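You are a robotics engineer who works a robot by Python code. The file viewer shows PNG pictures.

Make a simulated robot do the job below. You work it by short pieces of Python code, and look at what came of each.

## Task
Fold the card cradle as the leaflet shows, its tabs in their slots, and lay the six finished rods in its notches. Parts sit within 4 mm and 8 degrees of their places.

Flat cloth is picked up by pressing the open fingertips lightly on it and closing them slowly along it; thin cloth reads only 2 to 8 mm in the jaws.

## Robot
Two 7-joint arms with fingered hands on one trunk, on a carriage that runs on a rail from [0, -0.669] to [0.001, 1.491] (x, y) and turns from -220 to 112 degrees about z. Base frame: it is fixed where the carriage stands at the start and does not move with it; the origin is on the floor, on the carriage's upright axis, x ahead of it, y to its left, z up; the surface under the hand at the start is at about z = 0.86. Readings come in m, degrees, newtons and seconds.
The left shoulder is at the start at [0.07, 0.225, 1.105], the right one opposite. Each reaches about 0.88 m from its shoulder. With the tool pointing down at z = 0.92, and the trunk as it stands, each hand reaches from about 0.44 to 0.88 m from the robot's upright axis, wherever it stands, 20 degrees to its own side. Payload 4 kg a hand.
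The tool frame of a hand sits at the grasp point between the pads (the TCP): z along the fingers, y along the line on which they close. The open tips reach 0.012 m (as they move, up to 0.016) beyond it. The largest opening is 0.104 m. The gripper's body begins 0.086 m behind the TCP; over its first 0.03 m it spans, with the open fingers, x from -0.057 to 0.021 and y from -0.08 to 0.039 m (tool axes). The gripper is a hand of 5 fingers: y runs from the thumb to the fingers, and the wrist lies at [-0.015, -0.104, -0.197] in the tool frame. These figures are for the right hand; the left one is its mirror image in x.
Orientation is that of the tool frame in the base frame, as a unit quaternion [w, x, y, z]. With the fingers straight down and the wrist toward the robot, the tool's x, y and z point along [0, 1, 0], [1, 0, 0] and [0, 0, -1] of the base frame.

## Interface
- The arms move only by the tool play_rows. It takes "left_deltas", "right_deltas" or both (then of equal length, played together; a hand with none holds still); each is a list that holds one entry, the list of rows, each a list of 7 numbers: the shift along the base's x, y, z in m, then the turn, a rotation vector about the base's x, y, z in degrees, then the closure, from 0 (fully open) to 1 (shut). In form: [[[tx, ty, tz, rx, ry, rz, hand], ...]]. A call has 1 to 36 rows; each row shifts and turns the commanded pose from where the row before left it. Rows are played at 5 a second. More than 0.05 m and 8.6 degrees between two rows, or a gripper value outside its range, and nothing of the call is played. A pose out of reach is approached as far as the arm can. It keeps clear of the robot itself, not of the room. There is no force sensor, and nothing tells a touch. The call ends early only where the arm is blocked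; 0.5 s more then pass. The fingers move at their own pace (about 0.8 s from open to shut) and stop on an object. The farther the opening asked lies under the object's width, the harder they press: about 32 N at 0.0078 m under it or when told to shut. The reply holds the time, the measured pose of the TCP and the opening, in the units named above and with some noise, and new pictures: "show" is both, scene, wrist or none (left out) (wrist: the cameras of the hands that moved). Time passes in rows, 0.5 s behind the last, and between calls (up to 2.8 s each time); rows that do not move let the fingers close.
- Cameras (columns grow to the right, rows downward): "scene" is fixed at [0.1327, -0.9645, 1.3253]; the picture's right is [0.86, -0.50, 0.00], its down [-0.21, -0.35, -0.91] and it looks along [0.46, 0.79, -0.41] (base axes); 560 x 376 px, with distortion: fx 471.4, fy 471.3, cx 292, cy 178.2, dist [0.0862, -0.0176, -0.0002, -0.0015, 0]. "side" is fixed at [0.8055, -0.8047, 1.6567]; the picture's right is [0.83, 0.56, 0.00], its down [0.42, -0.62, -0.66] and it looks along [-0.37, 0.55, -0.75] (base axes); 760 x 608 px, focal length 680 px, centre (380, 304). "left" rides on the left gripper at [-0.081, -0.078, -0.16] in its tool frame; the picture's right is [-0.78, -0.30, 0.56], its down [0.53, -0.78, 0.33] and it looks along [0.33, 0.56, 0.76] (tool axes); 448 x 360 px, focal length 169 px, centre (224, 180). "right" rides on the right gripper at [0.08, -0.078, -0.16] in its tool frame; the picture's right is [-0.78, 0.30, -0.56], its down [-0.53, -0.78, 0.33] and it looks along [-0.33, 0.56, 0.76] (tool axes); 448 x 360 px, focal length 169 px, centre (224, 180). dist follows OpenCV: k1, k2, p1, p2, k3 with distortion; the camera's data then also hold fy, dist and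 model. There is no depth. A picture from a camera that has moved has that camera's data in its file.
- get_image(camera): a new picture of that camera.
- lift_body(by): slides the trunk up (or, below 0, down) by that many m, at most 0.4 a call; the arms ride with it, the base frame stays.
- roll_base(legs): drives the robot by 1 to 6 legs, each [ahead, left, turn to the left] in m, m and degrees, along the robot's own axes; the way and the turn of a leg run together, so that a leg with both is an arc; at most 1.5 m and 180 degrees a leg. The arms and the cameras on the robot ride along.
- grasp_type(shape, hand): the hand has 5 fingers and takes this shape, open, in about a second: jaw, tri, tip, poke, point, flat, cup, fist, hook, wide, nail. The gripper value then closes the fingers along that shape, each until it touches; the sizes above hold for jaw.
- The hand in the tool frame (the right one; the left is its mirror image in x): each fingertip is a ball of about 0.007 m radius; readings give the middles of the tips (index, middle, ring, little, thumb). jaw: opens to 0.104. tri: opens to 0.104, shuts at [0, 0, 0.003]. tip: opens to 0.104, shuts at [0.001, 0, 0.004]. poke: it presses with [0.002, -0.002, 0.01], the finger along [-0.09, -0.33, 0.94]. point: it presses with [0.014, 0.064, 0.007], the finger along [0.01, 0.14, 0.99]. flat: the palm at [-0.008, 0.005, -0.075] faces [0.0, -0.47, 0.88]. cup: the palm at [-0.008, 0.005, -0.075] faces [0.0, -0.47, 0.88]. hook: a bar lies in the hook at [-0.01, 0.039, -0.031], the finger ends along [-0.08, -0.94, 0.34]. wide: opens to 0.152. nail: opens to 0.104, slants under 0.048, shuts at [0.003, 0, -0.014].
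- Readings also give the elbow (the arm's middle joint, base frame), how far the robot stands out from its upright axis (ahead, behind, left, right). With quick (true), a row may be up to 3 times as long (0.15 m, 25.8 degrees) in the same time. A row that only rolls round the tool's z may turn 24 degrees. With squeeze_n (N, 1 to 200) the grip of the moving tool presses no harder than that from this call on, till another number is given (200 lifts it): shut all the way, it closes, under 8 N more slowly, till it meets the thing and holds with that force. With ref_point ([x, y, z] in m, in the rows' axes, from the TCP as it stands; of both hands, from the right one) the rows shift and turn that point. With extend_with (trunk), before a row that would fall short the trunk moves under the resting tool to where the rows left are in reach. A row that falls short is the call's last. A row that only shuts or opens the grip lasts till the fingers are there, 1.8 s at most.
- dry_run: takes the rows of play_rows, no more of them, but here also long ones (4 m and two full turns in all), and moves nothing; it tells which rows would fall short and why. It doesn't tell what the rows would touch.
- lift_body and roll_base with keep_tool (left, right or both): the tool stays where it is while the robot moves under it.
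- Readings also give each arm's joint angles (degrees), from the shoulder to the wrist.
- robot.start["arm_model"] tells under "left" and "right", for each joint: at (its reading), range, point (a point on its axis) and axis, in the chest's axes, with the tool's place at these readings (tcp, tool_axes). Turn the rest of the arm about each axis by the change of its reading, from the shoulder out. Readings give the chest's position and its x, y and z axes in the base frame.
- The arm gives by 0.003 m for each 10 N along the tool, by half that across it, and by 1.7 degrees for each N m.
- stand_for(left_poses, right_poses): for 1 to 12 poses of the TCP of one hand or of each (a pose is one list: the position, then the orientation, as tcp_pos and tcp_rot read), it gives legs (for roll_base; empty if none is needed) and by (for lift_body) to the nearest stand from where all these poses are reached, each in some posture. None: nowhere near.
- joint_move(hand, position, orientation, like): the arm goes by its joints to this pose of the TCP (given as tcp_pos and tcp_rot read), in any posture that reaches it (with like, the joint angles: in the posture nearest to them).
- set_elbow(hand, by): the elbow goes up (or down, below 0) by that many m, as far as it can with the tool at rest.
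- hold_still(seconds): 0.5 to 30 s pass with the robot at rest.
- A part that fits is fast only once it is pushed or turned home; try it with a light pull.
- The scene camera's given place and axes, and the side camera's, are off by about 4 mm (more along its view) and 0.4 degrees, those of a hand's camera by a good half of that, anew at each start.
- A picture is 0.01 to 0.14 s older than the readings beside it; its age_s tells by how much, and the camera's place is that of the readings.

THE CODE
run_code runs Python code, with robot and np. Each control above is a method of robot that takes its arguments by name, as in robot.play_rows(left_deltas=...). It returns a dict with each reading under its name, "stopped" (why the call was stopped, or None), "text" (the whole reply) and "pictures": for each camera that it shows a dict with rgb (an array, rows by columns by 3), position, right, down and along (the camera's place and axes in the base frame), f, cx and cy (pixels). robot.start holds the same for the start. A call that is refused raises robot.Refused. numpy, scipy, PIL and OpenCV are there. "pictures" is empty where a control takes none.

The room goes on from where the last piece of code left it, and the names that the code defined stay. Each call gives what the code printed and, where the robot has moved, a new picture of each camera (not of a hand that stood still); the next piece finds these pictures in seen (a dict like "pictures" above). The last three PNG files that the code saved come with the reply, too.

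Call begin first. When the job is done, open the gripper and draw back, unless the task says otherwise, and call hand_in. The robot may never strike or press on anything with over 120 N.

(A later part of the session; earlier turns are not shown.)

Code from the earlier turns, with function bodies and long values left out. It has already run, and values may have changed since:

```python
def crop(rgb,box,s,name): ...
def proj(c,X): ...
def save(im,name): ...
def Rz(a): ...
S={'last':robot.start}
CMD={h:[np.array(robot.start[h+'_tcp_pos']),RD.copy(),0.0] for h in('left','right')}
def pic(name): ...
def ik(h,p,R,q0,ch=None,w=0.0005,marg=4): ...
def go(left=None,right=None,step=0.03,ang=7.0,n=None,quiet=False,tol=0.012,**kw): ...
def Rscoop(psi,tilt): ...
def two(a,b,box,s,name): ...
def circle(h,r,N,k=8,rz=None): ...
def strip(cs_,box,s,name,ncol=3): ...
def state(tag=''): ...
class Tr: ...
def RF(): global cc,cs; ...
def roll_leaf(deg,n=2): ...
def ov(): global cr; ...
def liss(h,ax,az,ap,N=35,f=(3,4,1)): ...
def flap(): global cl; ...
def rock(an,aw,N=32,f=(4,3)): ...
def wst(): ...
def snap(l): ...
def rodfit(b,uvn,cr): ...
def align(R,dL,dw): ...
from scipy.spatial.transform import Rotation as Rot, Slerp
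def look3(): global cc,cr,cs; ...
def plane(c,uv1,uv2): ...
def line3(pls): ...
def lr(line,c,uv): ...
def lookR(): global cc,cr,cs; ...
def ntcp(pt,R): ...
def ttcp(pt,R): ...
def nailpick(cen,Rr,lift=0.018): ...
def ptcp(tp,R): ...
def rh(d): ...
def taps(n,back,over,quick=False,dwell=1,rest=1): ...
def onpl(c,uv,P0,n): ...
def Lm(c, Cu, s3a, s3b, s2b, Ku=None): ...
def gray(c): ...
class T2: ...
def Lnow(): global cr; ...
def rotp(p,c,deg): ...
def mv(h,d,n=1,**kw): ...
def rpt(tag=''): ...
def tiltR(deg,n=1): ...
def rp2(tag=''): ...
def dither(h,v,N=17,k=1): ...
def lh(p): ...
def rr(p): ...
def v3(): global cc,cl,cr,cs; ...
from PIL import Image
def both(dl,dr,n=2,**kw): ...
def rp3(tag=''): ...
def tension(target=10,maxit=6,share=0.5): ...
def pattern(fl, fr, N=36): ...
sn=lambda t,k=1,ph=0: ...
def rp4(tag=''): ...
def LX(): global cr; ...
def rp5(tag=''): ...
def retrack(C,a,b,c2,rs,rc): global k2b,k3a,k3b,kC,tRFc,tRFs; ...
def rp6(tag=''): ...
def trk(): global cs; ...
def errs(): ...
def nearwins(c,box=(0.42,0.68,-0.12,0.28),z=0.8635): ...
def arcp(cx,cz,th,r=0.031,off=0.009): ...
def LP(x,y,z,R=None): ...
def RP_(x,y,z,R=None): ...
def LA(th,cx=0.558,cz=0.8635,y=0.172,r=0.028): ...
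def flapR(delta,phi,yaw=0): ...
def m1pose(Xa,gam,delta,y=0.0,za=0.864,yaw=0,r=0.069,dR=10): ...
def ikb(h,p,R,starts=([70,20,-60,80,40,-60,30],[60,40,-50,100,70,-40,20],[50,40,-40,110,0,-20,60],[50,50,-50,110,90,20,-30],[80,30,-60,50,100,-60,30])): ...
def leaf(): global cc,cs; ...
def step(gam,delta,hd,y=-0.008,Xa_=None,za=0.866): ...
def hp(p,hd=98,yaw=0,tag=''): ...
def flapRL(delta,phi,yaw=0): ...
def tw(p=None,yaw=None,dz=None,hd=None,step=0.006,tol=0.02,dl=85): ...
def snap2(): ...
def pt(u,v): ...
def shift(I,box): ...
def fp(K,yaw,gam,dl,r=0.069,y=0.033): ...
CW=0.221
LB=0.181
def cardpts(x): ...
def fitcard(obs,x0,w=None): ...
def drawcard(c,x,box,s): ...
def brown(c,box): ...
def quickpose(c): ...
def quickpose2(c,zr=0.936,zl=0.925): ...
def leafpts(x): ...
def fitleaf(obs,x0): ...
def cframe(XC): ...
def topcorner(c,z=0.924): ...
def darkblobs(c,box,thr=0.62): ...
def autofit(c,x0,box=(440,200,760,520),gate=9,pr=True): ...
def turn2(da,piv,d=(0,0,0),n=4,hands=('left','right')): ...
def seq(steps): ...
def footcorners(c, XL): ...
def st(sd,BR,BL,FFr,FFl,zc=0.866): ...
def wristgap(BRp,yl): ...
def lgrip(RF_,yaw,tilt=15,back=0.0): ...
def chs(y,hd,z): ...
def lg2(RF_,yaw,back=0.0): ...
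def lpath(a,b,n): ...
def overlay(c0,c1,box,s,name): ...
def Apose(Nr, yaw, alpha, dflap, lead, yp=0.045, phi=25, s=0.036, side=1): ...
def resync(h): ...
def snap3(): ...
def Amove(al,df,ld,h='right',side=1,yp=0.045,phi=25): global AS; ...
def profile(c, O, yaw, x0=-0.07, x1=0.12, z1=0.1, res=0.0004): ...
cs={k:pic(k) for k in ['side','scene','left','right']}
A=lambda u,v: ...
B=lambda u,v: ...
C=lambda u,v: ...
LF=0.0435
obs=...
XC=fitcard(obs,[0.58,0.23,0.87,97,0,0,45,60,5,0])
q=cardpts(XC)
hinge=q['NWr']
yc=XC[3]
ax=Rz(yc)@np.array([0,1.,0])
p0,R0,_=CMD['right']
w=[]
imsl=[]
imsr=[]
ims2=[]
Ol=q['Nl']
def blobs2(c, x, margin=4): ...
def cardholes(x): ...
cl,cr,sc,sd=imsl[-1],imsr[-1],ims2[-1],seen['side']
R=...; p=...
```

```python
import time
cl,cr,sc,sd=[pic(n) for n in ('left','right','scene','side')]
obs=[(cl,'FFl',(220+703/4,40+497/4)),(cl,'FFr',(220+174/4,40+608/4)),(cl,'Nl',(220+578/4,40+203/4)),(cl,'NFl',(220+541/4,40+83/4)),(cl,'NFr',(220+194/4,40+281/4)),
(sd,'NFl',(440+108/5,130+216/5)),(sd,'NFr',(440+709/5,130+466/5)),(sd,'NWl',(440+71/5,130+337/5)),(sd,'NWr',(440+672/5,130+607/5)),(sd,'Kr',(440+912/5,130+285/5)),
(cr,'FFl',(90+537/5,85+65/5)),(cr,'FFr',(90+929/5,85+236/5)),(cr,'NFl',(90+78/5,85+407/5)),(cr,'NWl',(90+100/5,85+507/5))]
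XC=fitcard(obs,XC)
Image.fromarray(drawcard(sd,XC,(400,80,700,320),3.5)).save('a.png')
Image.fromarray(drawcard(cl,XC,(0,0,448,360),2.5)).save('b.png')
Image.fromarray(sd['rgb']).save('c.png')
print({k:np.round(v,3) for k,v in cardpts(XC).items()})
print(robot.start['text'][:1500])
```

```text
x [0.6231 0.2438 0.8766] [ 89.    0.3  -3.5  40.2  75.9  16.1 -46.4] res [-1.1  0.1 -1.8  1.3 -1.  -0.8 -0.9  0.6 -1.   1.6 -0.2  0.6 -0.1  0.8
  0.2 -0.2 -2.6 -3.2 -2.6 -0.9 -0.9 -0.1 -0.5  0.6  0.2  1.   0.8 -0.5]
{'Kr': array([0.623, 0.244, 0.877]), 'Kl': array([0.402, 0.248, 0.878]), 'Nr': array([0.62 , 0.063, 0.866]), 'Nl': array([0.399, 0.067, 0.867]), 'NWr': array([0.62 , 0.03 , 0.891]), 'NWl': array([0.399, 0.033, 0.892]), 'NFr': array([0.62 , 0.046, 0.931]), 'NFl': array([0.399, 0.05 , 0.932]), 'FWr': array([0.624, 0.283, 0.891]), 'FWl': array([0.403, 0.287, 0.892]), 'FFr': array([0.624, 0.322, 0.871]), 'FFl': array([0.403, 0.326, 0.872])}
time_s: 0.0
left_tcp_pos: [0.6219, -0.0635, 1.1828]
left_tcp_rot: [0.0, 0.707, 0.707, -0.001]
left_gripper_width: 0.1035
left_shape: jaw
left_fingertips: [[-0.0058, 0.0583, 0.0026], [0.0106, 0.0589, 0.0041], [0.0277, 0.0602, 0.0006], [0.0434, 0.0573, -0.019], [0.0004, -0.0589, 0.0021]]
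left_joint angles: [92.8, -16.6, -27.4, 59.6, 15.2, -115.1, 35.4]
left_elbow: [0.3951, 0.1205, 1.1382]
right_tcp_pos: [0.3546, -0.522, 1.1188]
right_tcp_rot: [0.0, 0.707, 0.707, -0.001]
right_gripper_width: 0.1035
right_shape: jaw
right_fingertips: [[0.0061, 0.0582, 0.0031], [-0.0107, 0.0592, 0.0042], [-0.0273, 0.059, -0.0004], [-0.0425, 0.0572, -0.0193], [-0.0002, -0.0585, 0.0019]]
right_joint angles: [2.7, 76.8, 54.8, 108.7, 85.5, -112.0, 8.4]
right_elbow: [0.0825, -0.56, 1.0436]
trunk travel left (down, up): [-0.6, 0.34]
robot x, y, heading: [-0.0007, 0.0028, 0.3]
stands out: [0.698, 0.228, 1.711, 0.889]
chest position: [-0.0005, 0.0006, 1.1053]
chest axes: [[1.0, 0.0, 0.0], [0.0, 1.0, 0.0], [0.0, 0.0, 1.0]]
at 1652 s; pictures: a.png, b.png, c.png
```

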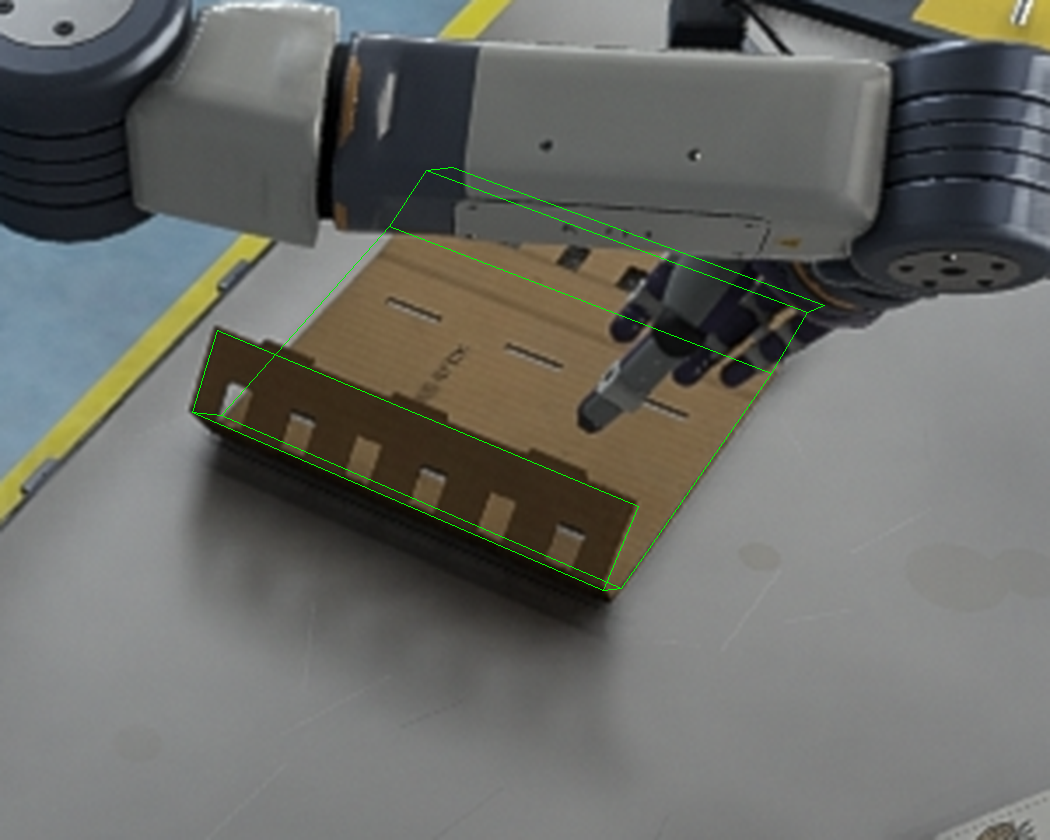

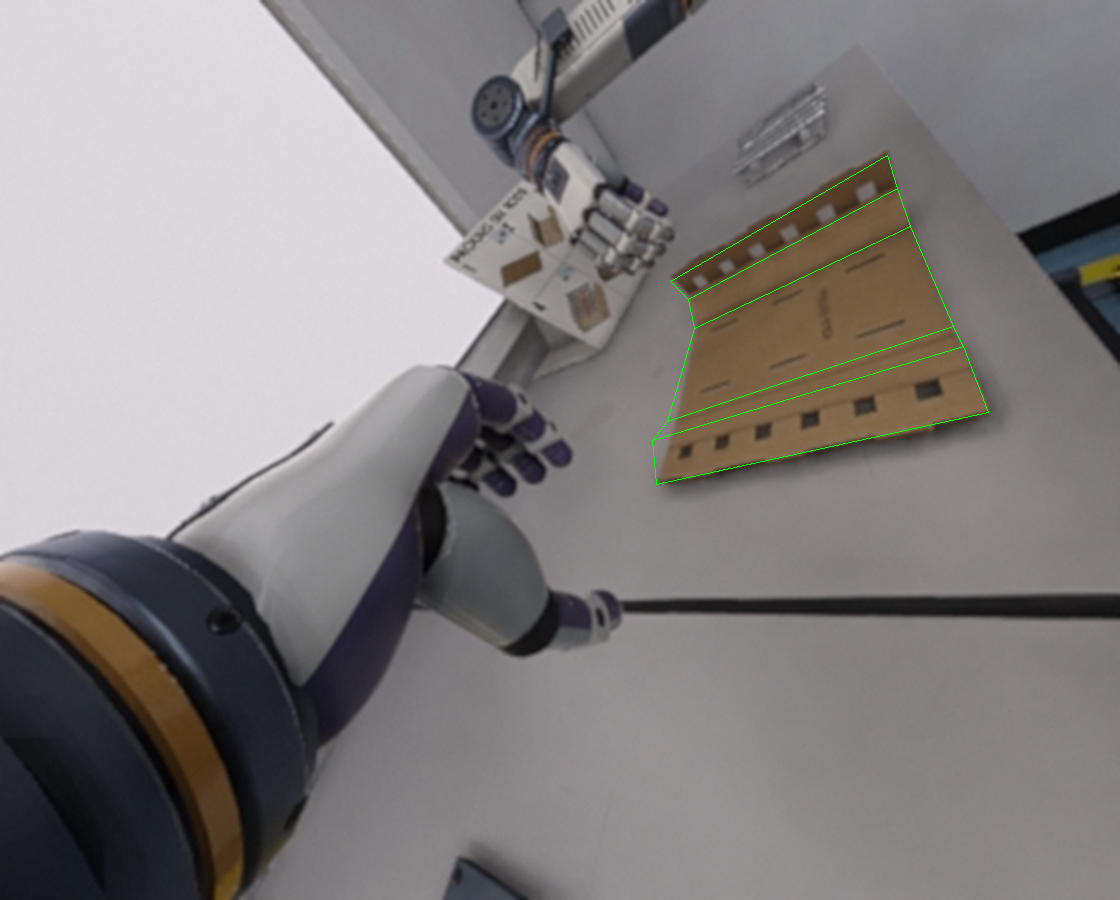

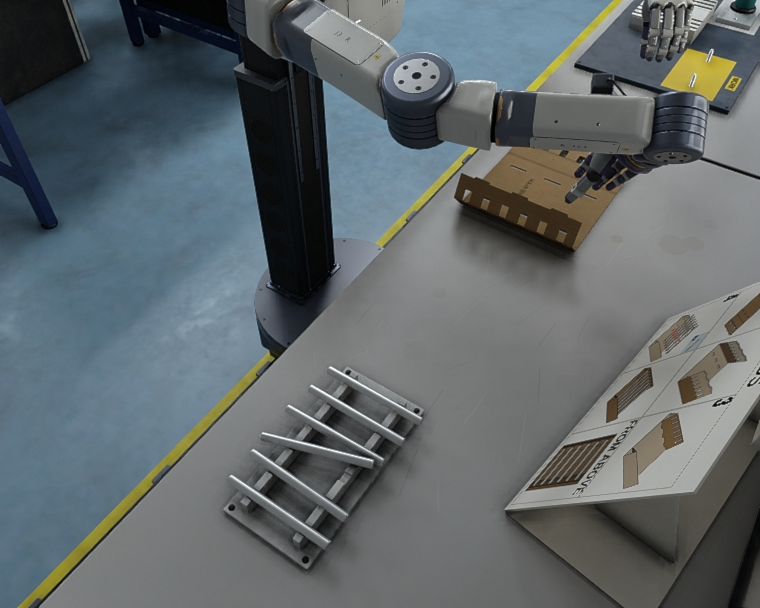

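```python
XC=fitcard(obs,[0.6205,0.2356,0.8625,89.3,0,0,48,55,3.2,0],w=[1,1,3000,.001,3,3,.01,.01,.05,1])
Image.fromarray(drawcard(sd,XC,(400,80,700,320),3.5)).save('a.png')
Image.fromarray(drawcard(cl,XC,(220,40,420,220),5)).save('b.png')
Image.fromarray(drawcard(cr,XC,(60,60,320,260),4)).save('c.png')
print({k:np.round(v,3) for k,v in cardpts(XC).items()})
print(S['last']['text'])
```

```text
x [0.6227 0.2421 0.8628] [89.2  0.2  0.1 41.7 71.   6.9  0. ] res [ 0.2  1.2 -2.4  2.4 -1.  -0.2 -1.1  0.7 -1.2  1.6 -0.2  0.8  0.2  0.6
  0.2  0.  -2.2 -3.4 -5.2  5.5 -0.4 -1.6  0.1 -1.3  0.2  1.3  0.8 -0.2]
{'Kr': array([0.623, 0.242, 0.863]), 'Kl': array([0.402, 0.245, 0.864]), 'Nr': array([0.62 , 0.061, 0.863]), 'Nl': array([0.399, 0.064, 0.864]), 'NWr': array([0.62 , 0.03 , 0.891]), 'NWl': array([0.399, 0.033, 0.892]), 'NFr': array([0.62 , 0.047, 0.931]), 'NFl': array([0.399, 0.05 , 0.932]), 'FWr': array([0.623, 0.284, 0.868]), 'FWl': array([0.402, 0.287, 0.869]), 'FFr': array([0.624, 0.327, 0.873]), 'FFl': array([0.403, 0.33 , 0.874])}
time_s: 1626.6
left_tcp_pos: [0.5581, 0.4709, 1.0093]
left_tcp_rot: [0.212, 0.952, 0.213, 0.051]
left_gripper_width: 0.0606
left_shape: jaw
left_fingertips: [[-0.0056, 0.0373, 0.0036], [0.0105, 0.0379, 0.0029], [0.0279, 0.0387, -0.0004], [0.0419, 0.0403, -0.0122], [0.0003, -0.0391, 0.0032]]
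left_joint angles: [44.9, 64.8, -36.1, 93.0, 120.8, -60.5, -55.8]
left_elbow: [0.1899, 0.7145, 1.0826]
right_tcp_pos: [0.5952, 0.0514, 0.9941]
right_tcp_rot: [-0.231, -0.044, 0.969, -0.08]
right_gripper_width: 0.0558
right_shape: jaw
right_fingertips: [[0.0054, 0.0347, 0.0037], [-0.0109, 0.0348, 0.0037], [-0.028, 0.0361, -0.0001], [-0.0429, 0.0384, -0.0126], [0.0001, -0.0356, 0.0026]]
right_joint angles: [84.2, 15.2, -72.8, 36.9, 110.9, -107.8, -58.2]
right_elbow: [0.4037, -0.1101, 1.1533]
right joints allow a turn about the tool's z of: [180.0, -10.0]
trunk travel left (down, up): [-0.677, 0.263]
robot x, y, heading: [-0.0001, 0.1884, 0.2]
stands out: [0.767, 0.228, 1.526, 1.075]
chest position: [-0.0007, 0.1845, 1.1814]
chest axes: [[1.0, 0.0034, 0.0], [-0.0034, 1.0, 0.0], [0.0, 0.0, 1.0]]
at 1652 s; pictures: a.png, b.png, c.png
```

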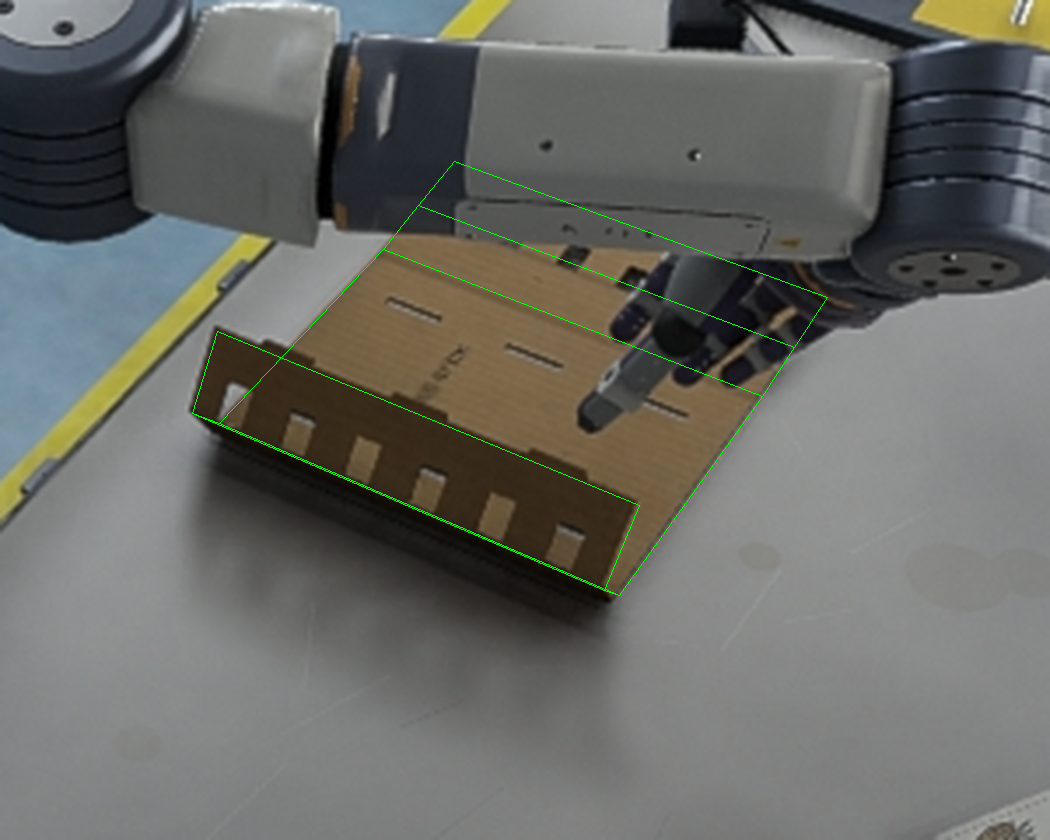

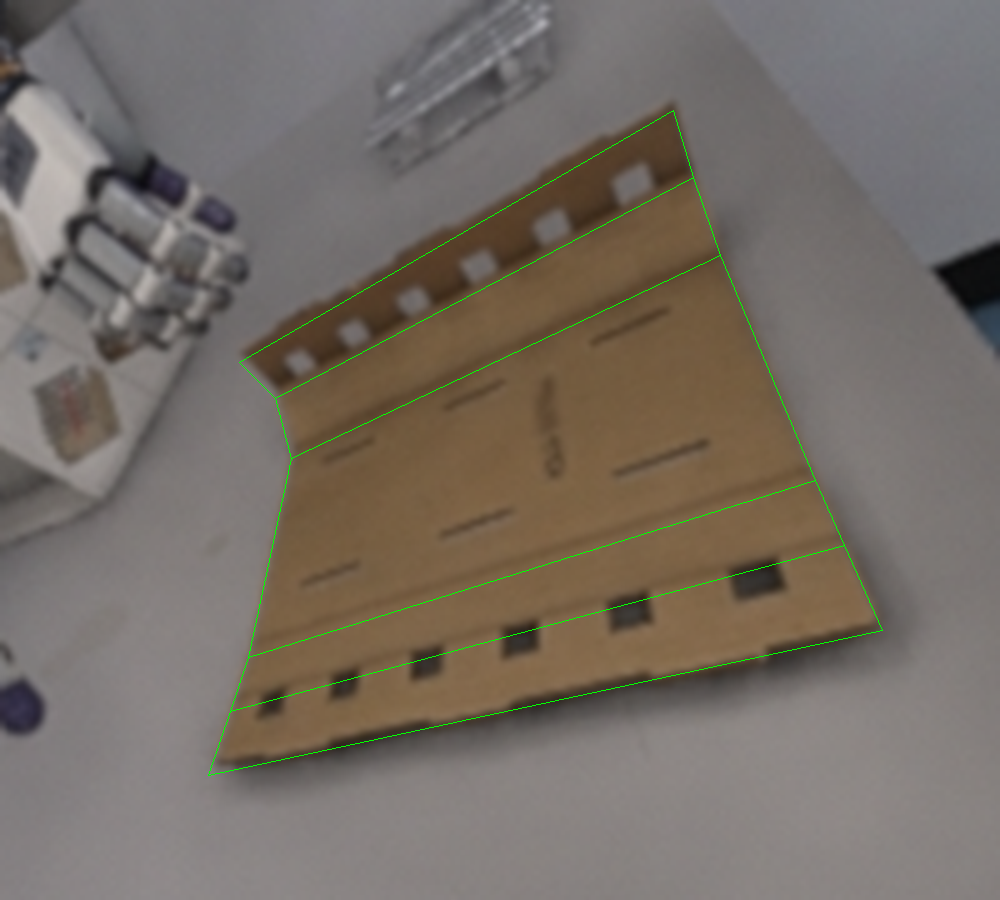

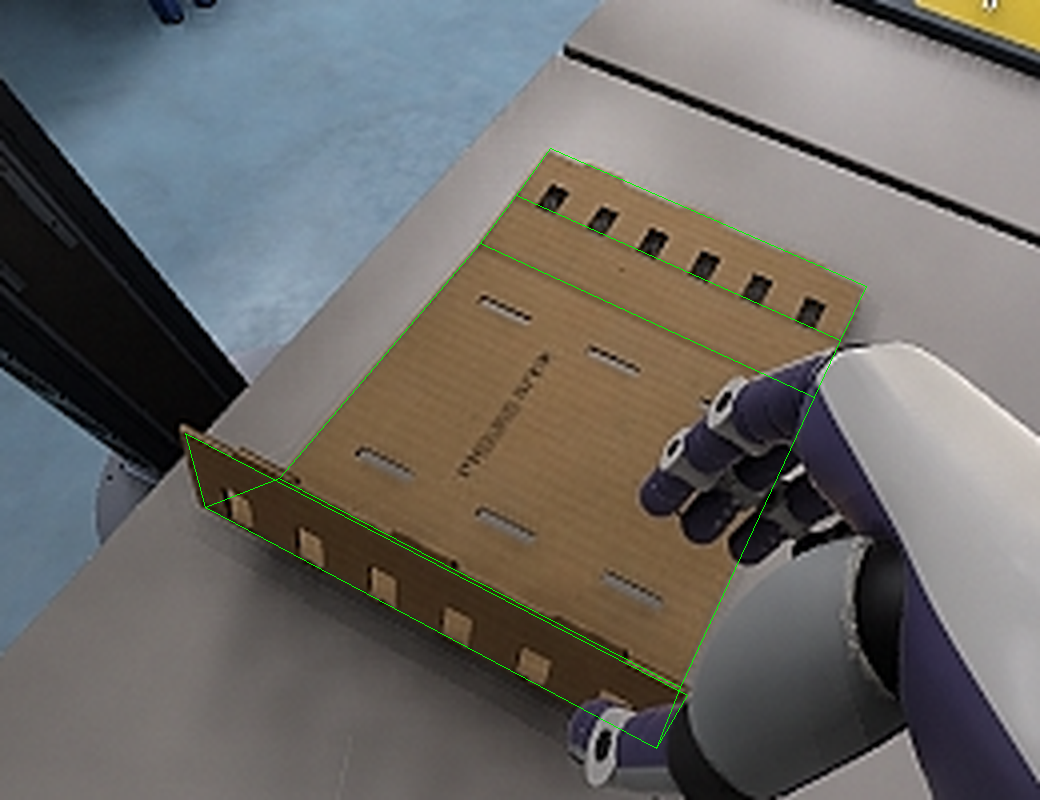

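```python
q=cardpts(XC); Nr0=q['Nr'].copy(); yw=XC[3]
pg,Rg=Apose(Nr0,yw,44,110,0,yp=0.11,phi=0,s=0.035)
print(pg)
a=Rg[:,2]
ql=S['last']['right_joint angles']
print(ik('right',pg,Rg,ql))
# tilt 30
def rotabout(p,R,O,axis,deg):
    M=Rot.from_rotvec(np.radians(deg)*np.array(axis)/np.linalg.norm(axis)).as_matrix()
    return O+M@(p-O),M@R
vax=Rz(yw)@np.array([0,1.,0])
pt,Rt=rotabout(pg,Rg,Nr0,vax,-35)
print(pt,Rt[:,2],ik('right',pt,Rt,ql))
go(right=[(pg-0.06*a,Rg,0.5),(pg-0.02*a,Rg,0.5)])
cl,cr,sd=[pic(n) for n in ('left','right','side')]
crop(cl['rgb'],(220,40,420,220),5,'a.png'); crop(cr['rgb'],(60,60,380,300),3,'b.png')
```

```text
[0.50995509 0.04442798 0.92516952]
(array([ 72.8,  39.6, -72.7,  99.1,  86.9, -83.6, -32.3]), np.float64(0.0), np.float64(0.0), array([ 0.334, -0.241,  1.106]))
[0.50951368 0.01213099 0.90348228] [ 0.003537    0.25879488 -0.96592583] (array([ 54.7,  54.7, -60.5,  94.6, 116.3, -63.5, -65.4]), np.float64(0.0), np.float64(0.0), array([ 0.249, -0.307,  1.068]))
right p [0.5085 0.0532 0.9458] err mm [-1.5  1.9  1.8] rot err [-0.3 -0.   0.1] w 0.0518 q [81.2, 39.8, -80.9, 99.6, 92.3, -79.9, -30.5] elb [0.3419, -0.2397, 1.1401]
t 1653.4 stopped None chest [-0.0007, 0.1843, 1.1814]
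at 1653 s; pictures: scene, right, side, a.png, b.png
```

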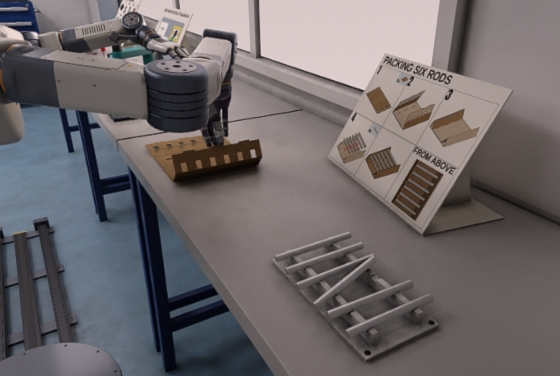

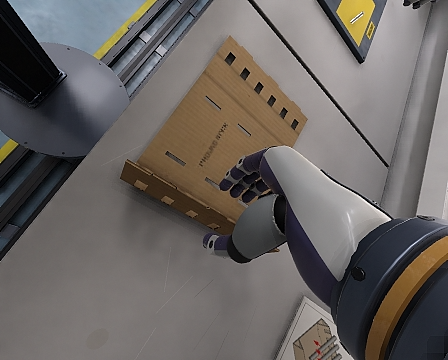

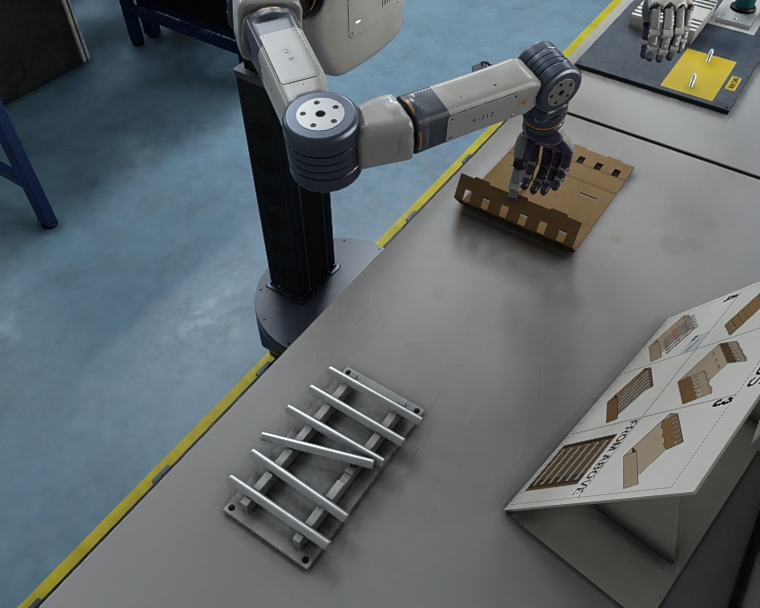

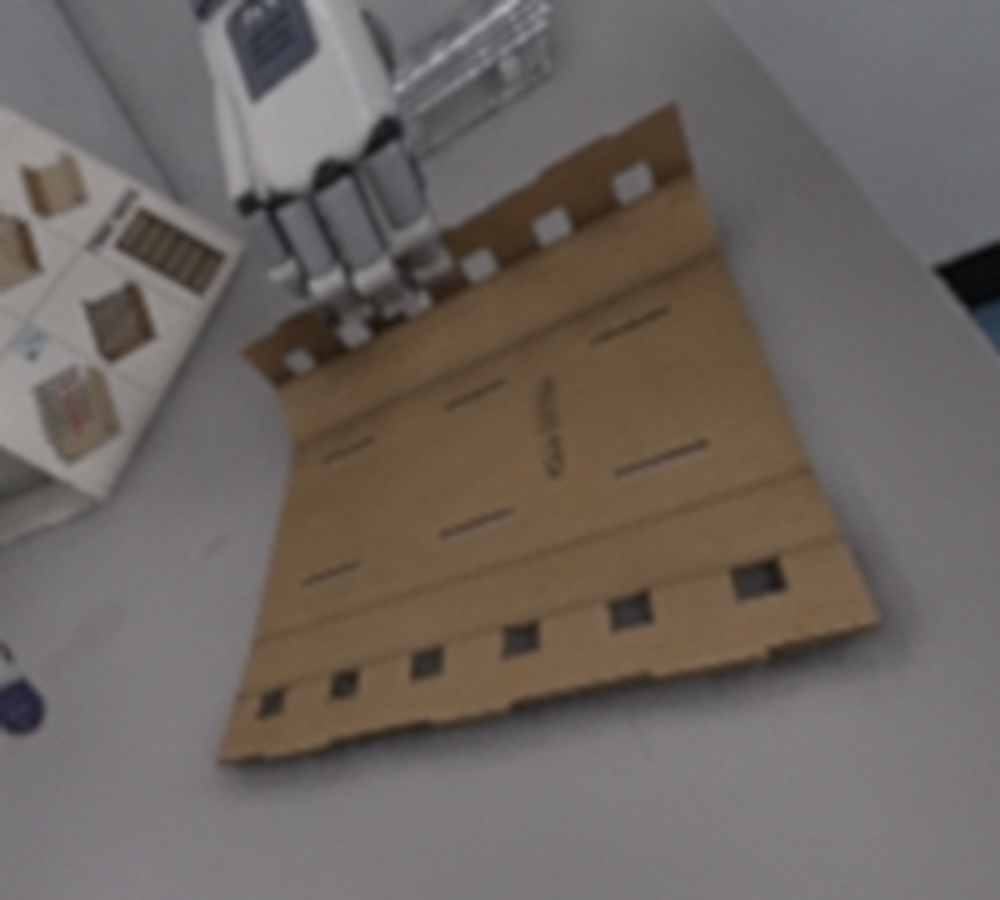

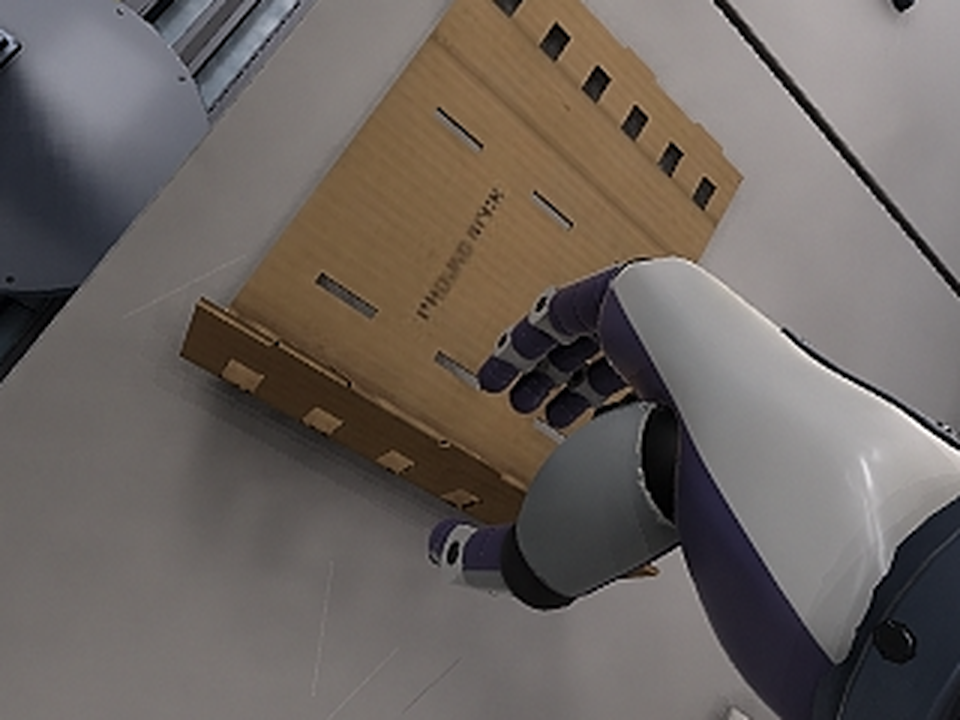

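```python
B=lambda u,v:(60+u/3-0.33,60+v/3-0.33)
obs2=obs[:8]+[(cr,'NFl',B(203,299)),(cr,'NWl',B(183,354)),(cr,'FFr',B(741,181)),(cr,'Kl',B(436,35))]
XC=fitcard(obs2,[0.6205,0.2356,0.8625,89.3,0,0,48,55,3.2,0],w=[1,1,3000,.001,3,3,.01,.01,.05,1])
Image.fromarray(drawcard(cr,XC,(100,20,340,260),4)).save('a.png')
Image.fromarray(drawcard(sd,XC,(430,120,660,280),4.5)).save('b.png')
print({k:np.round(v,3) for k,v in cardpts(XC).items()})
```

```text
x [0.6234 0.2382 0.8625] [89.1  0.1 -0.2 47.6 67.9  5.9  0. ] res [-1.1  0.7 -2.   1.5 -1.3 -0.1 -1.2  0.7 -1.5  1.5  0.3  0.3  0.7 -0.1
  0.2 -0.2 -1.6 -0.6 -1.5 -0.6  0.2 -0.7 -2.4 -0.1]
{'Kr': array([0.623, 0.238, 0.862]), 'Kl': array([0.402, 0.242, 0.863]), 'Nr': array([0.621, 0.057, 0.862]), 'Nl': array([0.4  , 0.061, 0.862]), 'NWr': array([0.62 , 0.029, 0.893]), 'NWl': array([0.399, 0.032, 0.893]), 'NFr': array([0.621, 0.047, 0.932]), 'NFl': array([0.4  , 0.051, 0.933]), 'FWr': array([0.624, 0.28 , 0.867]), 'FWl': array([0.403, 0.283, 0.867]), 'FFr': array([0.625, 0.323, 0.872]), 'FFl': array([0.404, 0.327, 0.872])}
at 1653 s; pictures: a.png, b.png
```

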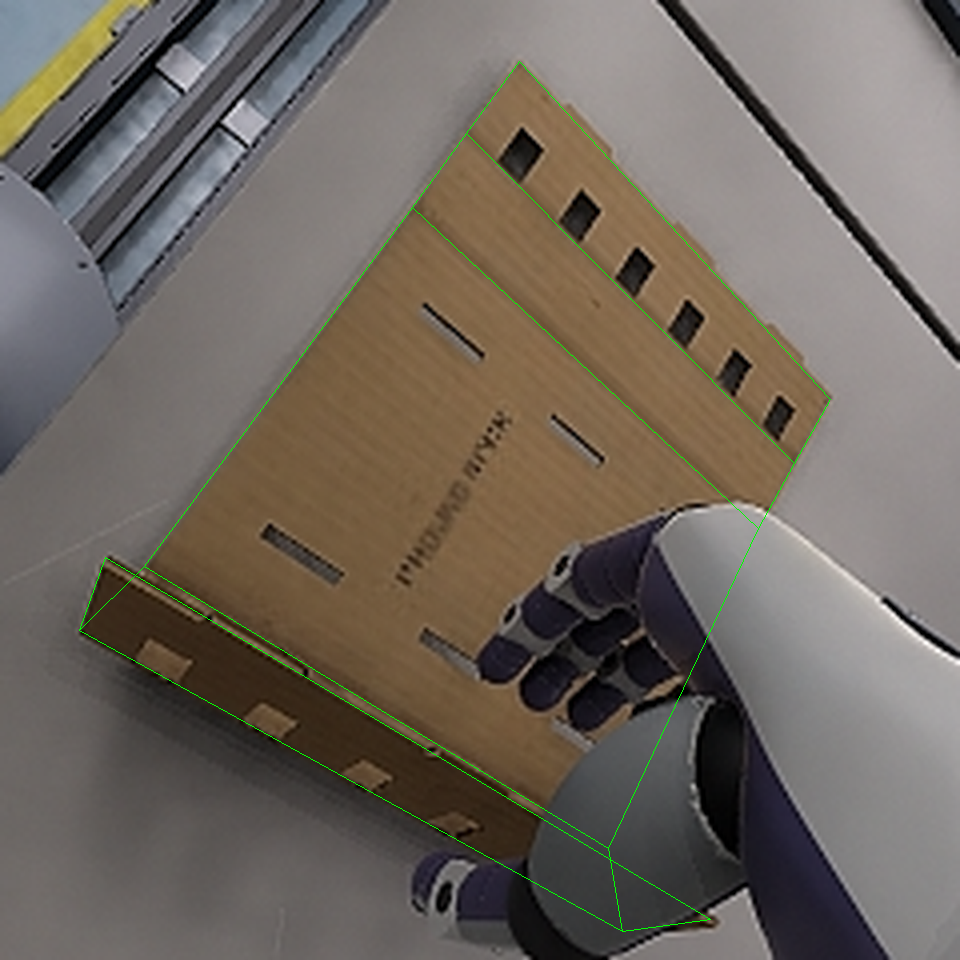

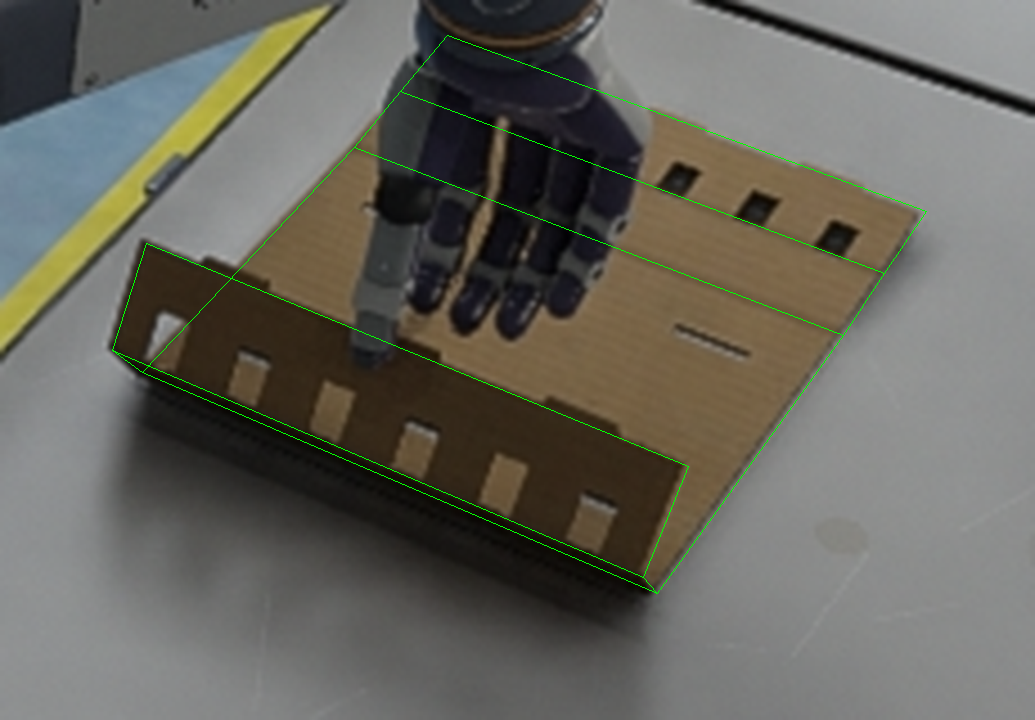

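```python
q=cardpts(XC); Nr0=q['Nr'].copy(); yw=XC[3]; vax=Rz(yw)@np.array([0,1.,0])
pg,Rg=Apose(Nr0,yw,47.6,115,0,yp=0.11,phi=0,s=0.032)
pg=pg+np.array([0.001,-0.002,-0.0015])
go(right=[(pg,Rg,0.5),(pg,Rg,0.85),(pg,Rg,1.0),(pg,Rg,1.0)])
w=[rotabout(pg,Rg,Nr0,vax,-t)+(1.0,) for t in (5,10,15,20,25,30,35)]
w=[(p+np.array([0,0,0.001]),R,g) for p,R,g in w]
go(right=w)
cl,cr,sd=[pic(n) for n in ('left','right','side')]
crop(cl['rgb'],(180,20,420,220),4,'a.png'); crop(sd['rgb'],(400,60,700,300),3.5,'b.png')
```

```text
right p [0.5088 0.0434 0.9227] err mm [-2.6  1.3  2.2] rot err [ 0.  -0.1 -0. ] w 0.0 q [80.5, 38.4, -83.5, 98.7, 88.5, -81.2, -29.5] elb [0.3451, -0.2332, 1.1391]
t 1656.0 stopped None chest [-0.0008, 0.1845, 1.1814]
right p [0.5087 0.0117 0.9035] err mm [-2.2  0.1  2.2] rot err [-0.4 -0.2 -0.2] w 0.0 q [61.5, 55.2, -68.3, 96.6, 113.3, -61.9, -61.0] elb [0.2601, -0.306, 1.087]
t 1657.8 stopped None chest [-0.0008, 0.1842, 1.1814]
at 1658 s; pictures: scene, right, side, a.png, b.png
```

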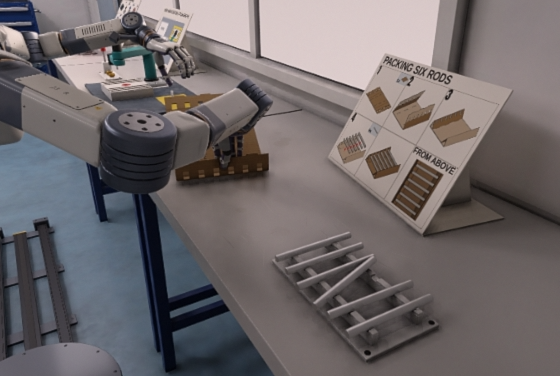

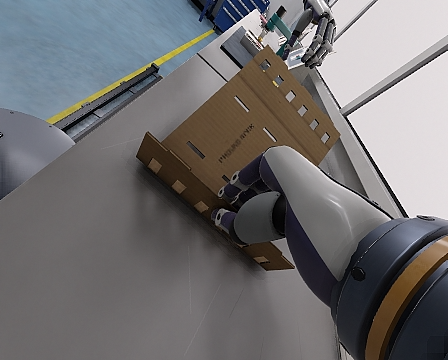

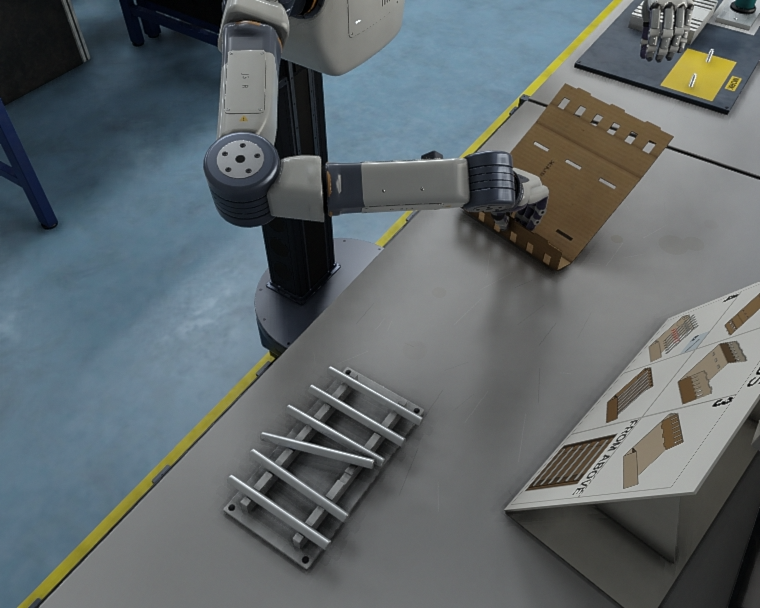

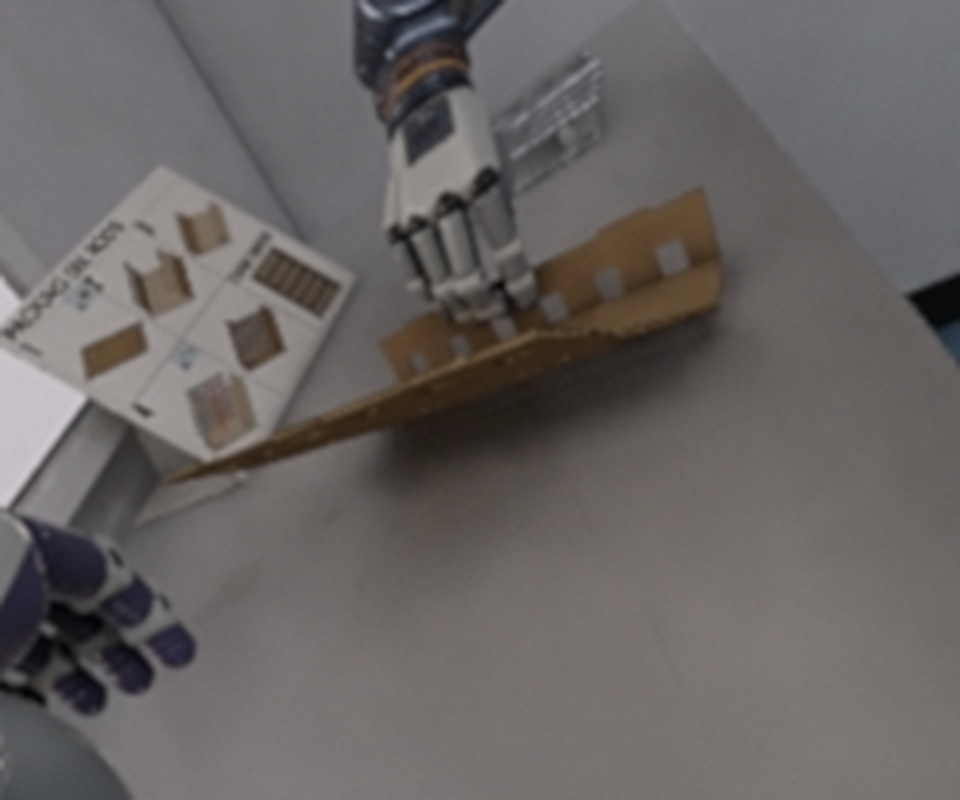

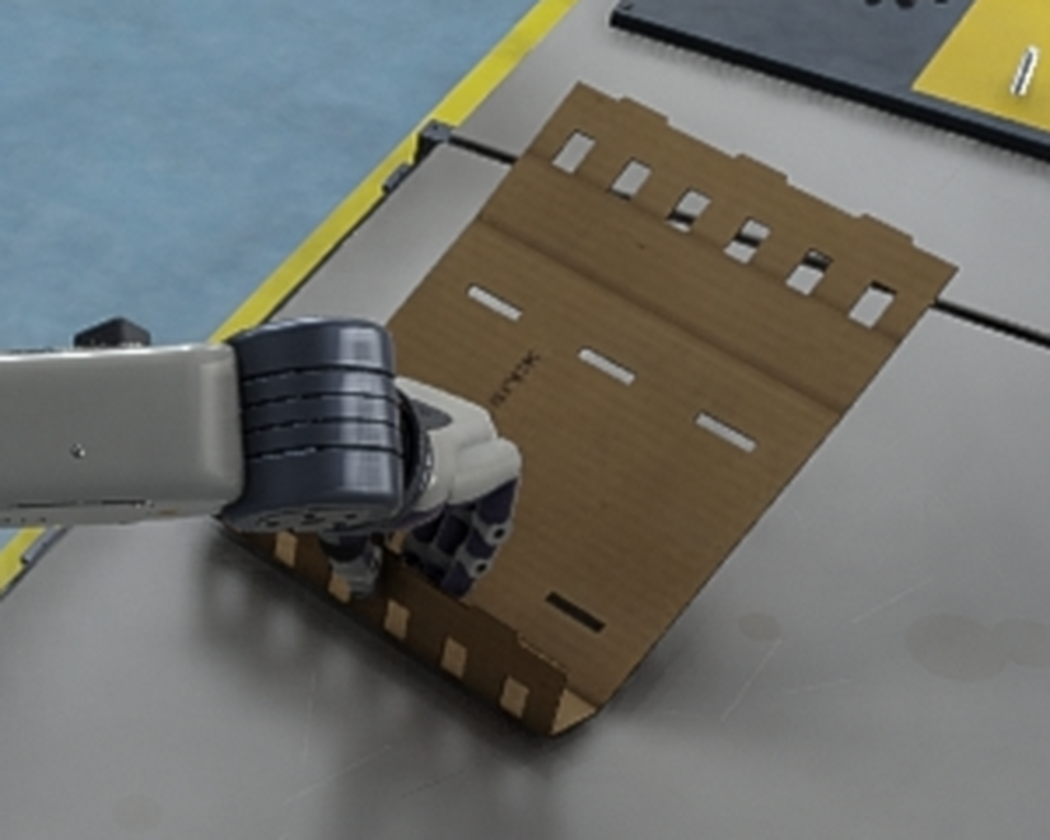

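```python
A=lambda u,v:(400+u/3.5-0.36,60+v/3.5-0.36); B=lambda u,v:(180+u/4-0.37,20+v/4-0.37)
obs=[(sd,'FFl',A(581,82)),(sd,'FFr',A(958,269)),(sd,'Kl',A(479,216)),(sd,'Kr',A(842,412)),(sd,'Nr',A(597,711)),(sd,'NWr',A(553,737)),(sd,'NFr',A(568,676)),
(cl,'FFl',B(536,333)),(cl,'FFr',B(163,483)),(cl,'NFl',B(702,188)),(cl,'NWl',B(721,260)),(cl,'Nl',B(718,306)),(cl,'NFr',B(380,340))]
XT=fitcard(obs,[0.62,0.21,0.95,86,0,-30,47,68,6,0],w=[1,1,1,.001,.01,.01,.01,.01,.05,.3])
Image.fromarray(drawcard(cr,XT,(100,20,360,300),3.5)).save('a.png')
Image.fromarray(drawcard(sd,XT,(400,60,700,300),3.5)).save('b.png')
q=cardpts(XT);print({k:np.round(v,3) for k,v in q.items()})
ex=(q['FFr']-q['FFl'])/CW; ef=(q['FFr']-q['FWr'])/LF
tz=-ef; ty=np.cross(ex,ef); 
if ty[2]<0: ty=-ty
RL=np.c_[np.cross(ty,tz),ty,tz]; pL=(q['FWr']+q['FWl'])/2+0.033*ef
print(pL,RL,np.degrees(np.arcsin(ef[2])))
print(ik('left',pL,RL,S['last']['left_joint angles']))
print(ik('left',pL-0.06*tz,RL,S['last']['left_joint angles']))
```

```text
x [0.662  0.1791 0.9543] [ 76.3  -0.1 -30.5  44.4  71.3   3.8  -0. ] res [-1.   0.1  0.1 -0.3 -1.4  0.   0.4  0.5  0.8 -0.1 -0.9  0.2 -1.2 -0.7
 -0.7  0.  -1.7  1.  -0.2  0.  -0.1 -0.6 -0.1  0.8 -0.7  1. ]
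{'Kr': array([0.662, 0.179, 0.954]), 'Kl': array([0.447, 0.231, 0.954]), 'Nr': array([0.625, 0.028, 0.862]), 'Nl': array([0.411, 0.08 , 0.862]), 'NWr': array([ 0.616, -0.012,  0.873]), 'NWl': array([0.401, 0.04 , 0.872]), 'NFr': array([ 0.615, -0.016,  0.916]), 'NFl': array([0.4  , 0.037, 0.916]), 'FWr': array([0.67 , 0.213, 0.978]), 'FWl': array([0.455, 0.265, 0.978]), 'FFr': array([0.679, 0.248, 1.002]), 'FFl': array([0.464, 0.3  , 1.002])}
[0.56920274 0.26541264 0.99644677] [[ 0.97170552 -0.13388753 -0.1945829 ]
 [-0.23619264 -0.54665693 -0.80335499]
 [ 0.00118912  0.82658353 -0.56281281]] 34.25054634452899
(array([ 51.5,  25. , -36.7,  59.1, 135.7, -89.1, -83.5]), np.float64(0.0), np.float64(0.0), array([0.323, 0.543, 0.999]))
(array([ 55.7,  27.6, -34.8,  54.8, 137.4, -94.9, -81.4]), np.float64(0.0), np.float64(0.0), array([0.331, 0.558, 1.023]))
at 1658 s; pictures: a.png, b.png
```

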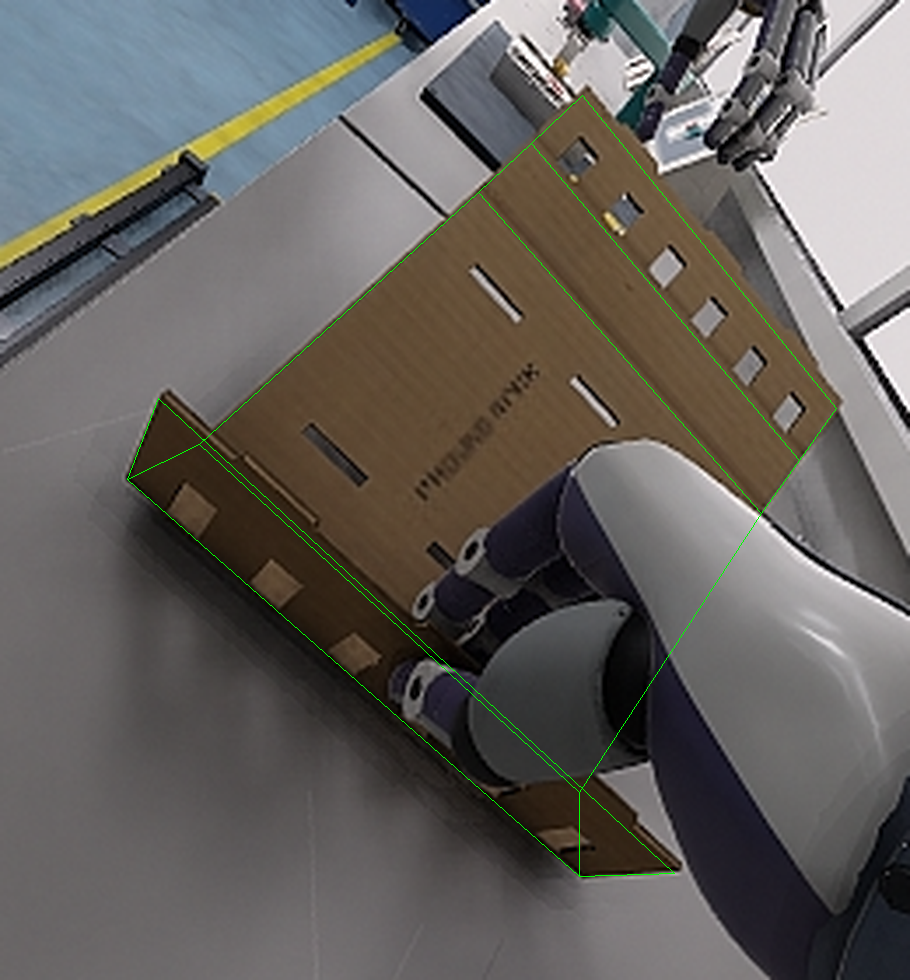

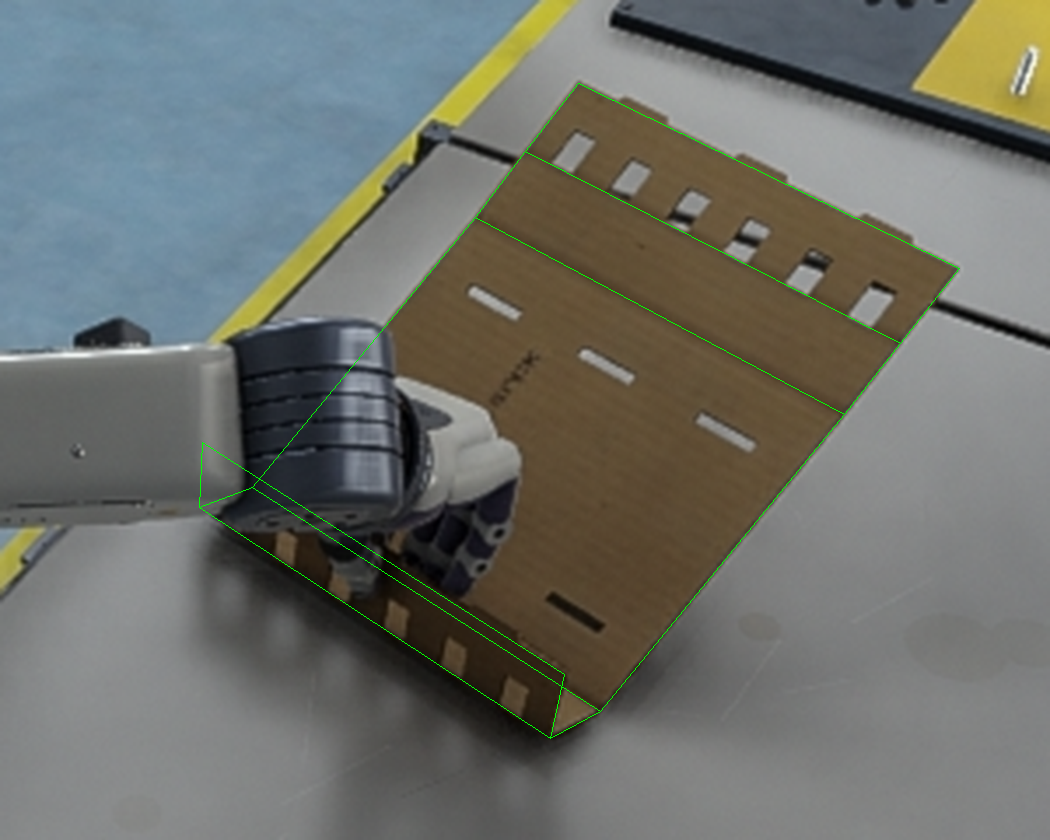

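```python
print(S['last']['right_fingertips'])
RL2=RL@Rz(8)
print(ik('left',pL,RL2,S['last']['left_joint angles']))
go(left=[(pL-0.07*tz,RL2,0.5),(pL-0.03*tz,RL2,0.5)])
cl,cr,sd=[pic(n) for n in ('left','right','side')]
Image.fromarray(drawcard(sd,XT,(400,20,740,300),3)).save('b.png')
Image.fromarray(drawcard(cl,XT,(0,0,448,360),2.3)).save('a.png')
```

```text
[[0.0052, 0.0064, 0.0043], [-0.0124, 0.0031, 0.0027], [-0.027, 0.0001, 0.0003], [-0.042, 0.0005, -0.0117], [0.0003, -0.0059, 0.0012]]
(array([ 53.9,  22.6, -36.7,  54.3, 134.9, -95.4, -90.7]), np.float64(0.0), np.float64(0.0), array([0.335, 0.53 , 1.007]))
left p [0.5734 0.2895 1.0114] err mm [-1.6 -0.  -1.9] rot err [-0.1  0.1  0.1] w 0.052 q [55.5, 24.4, -36.3, 53.2, 136.4, -97.6, -89.7] elb [0.3378, 0.5401, 1.0202]
t 1660.2 stopped None chest [-0.0008, 0.1844, 1.1819]
at 1660 s; pictures: scene, left, side, b.png, a.png
```

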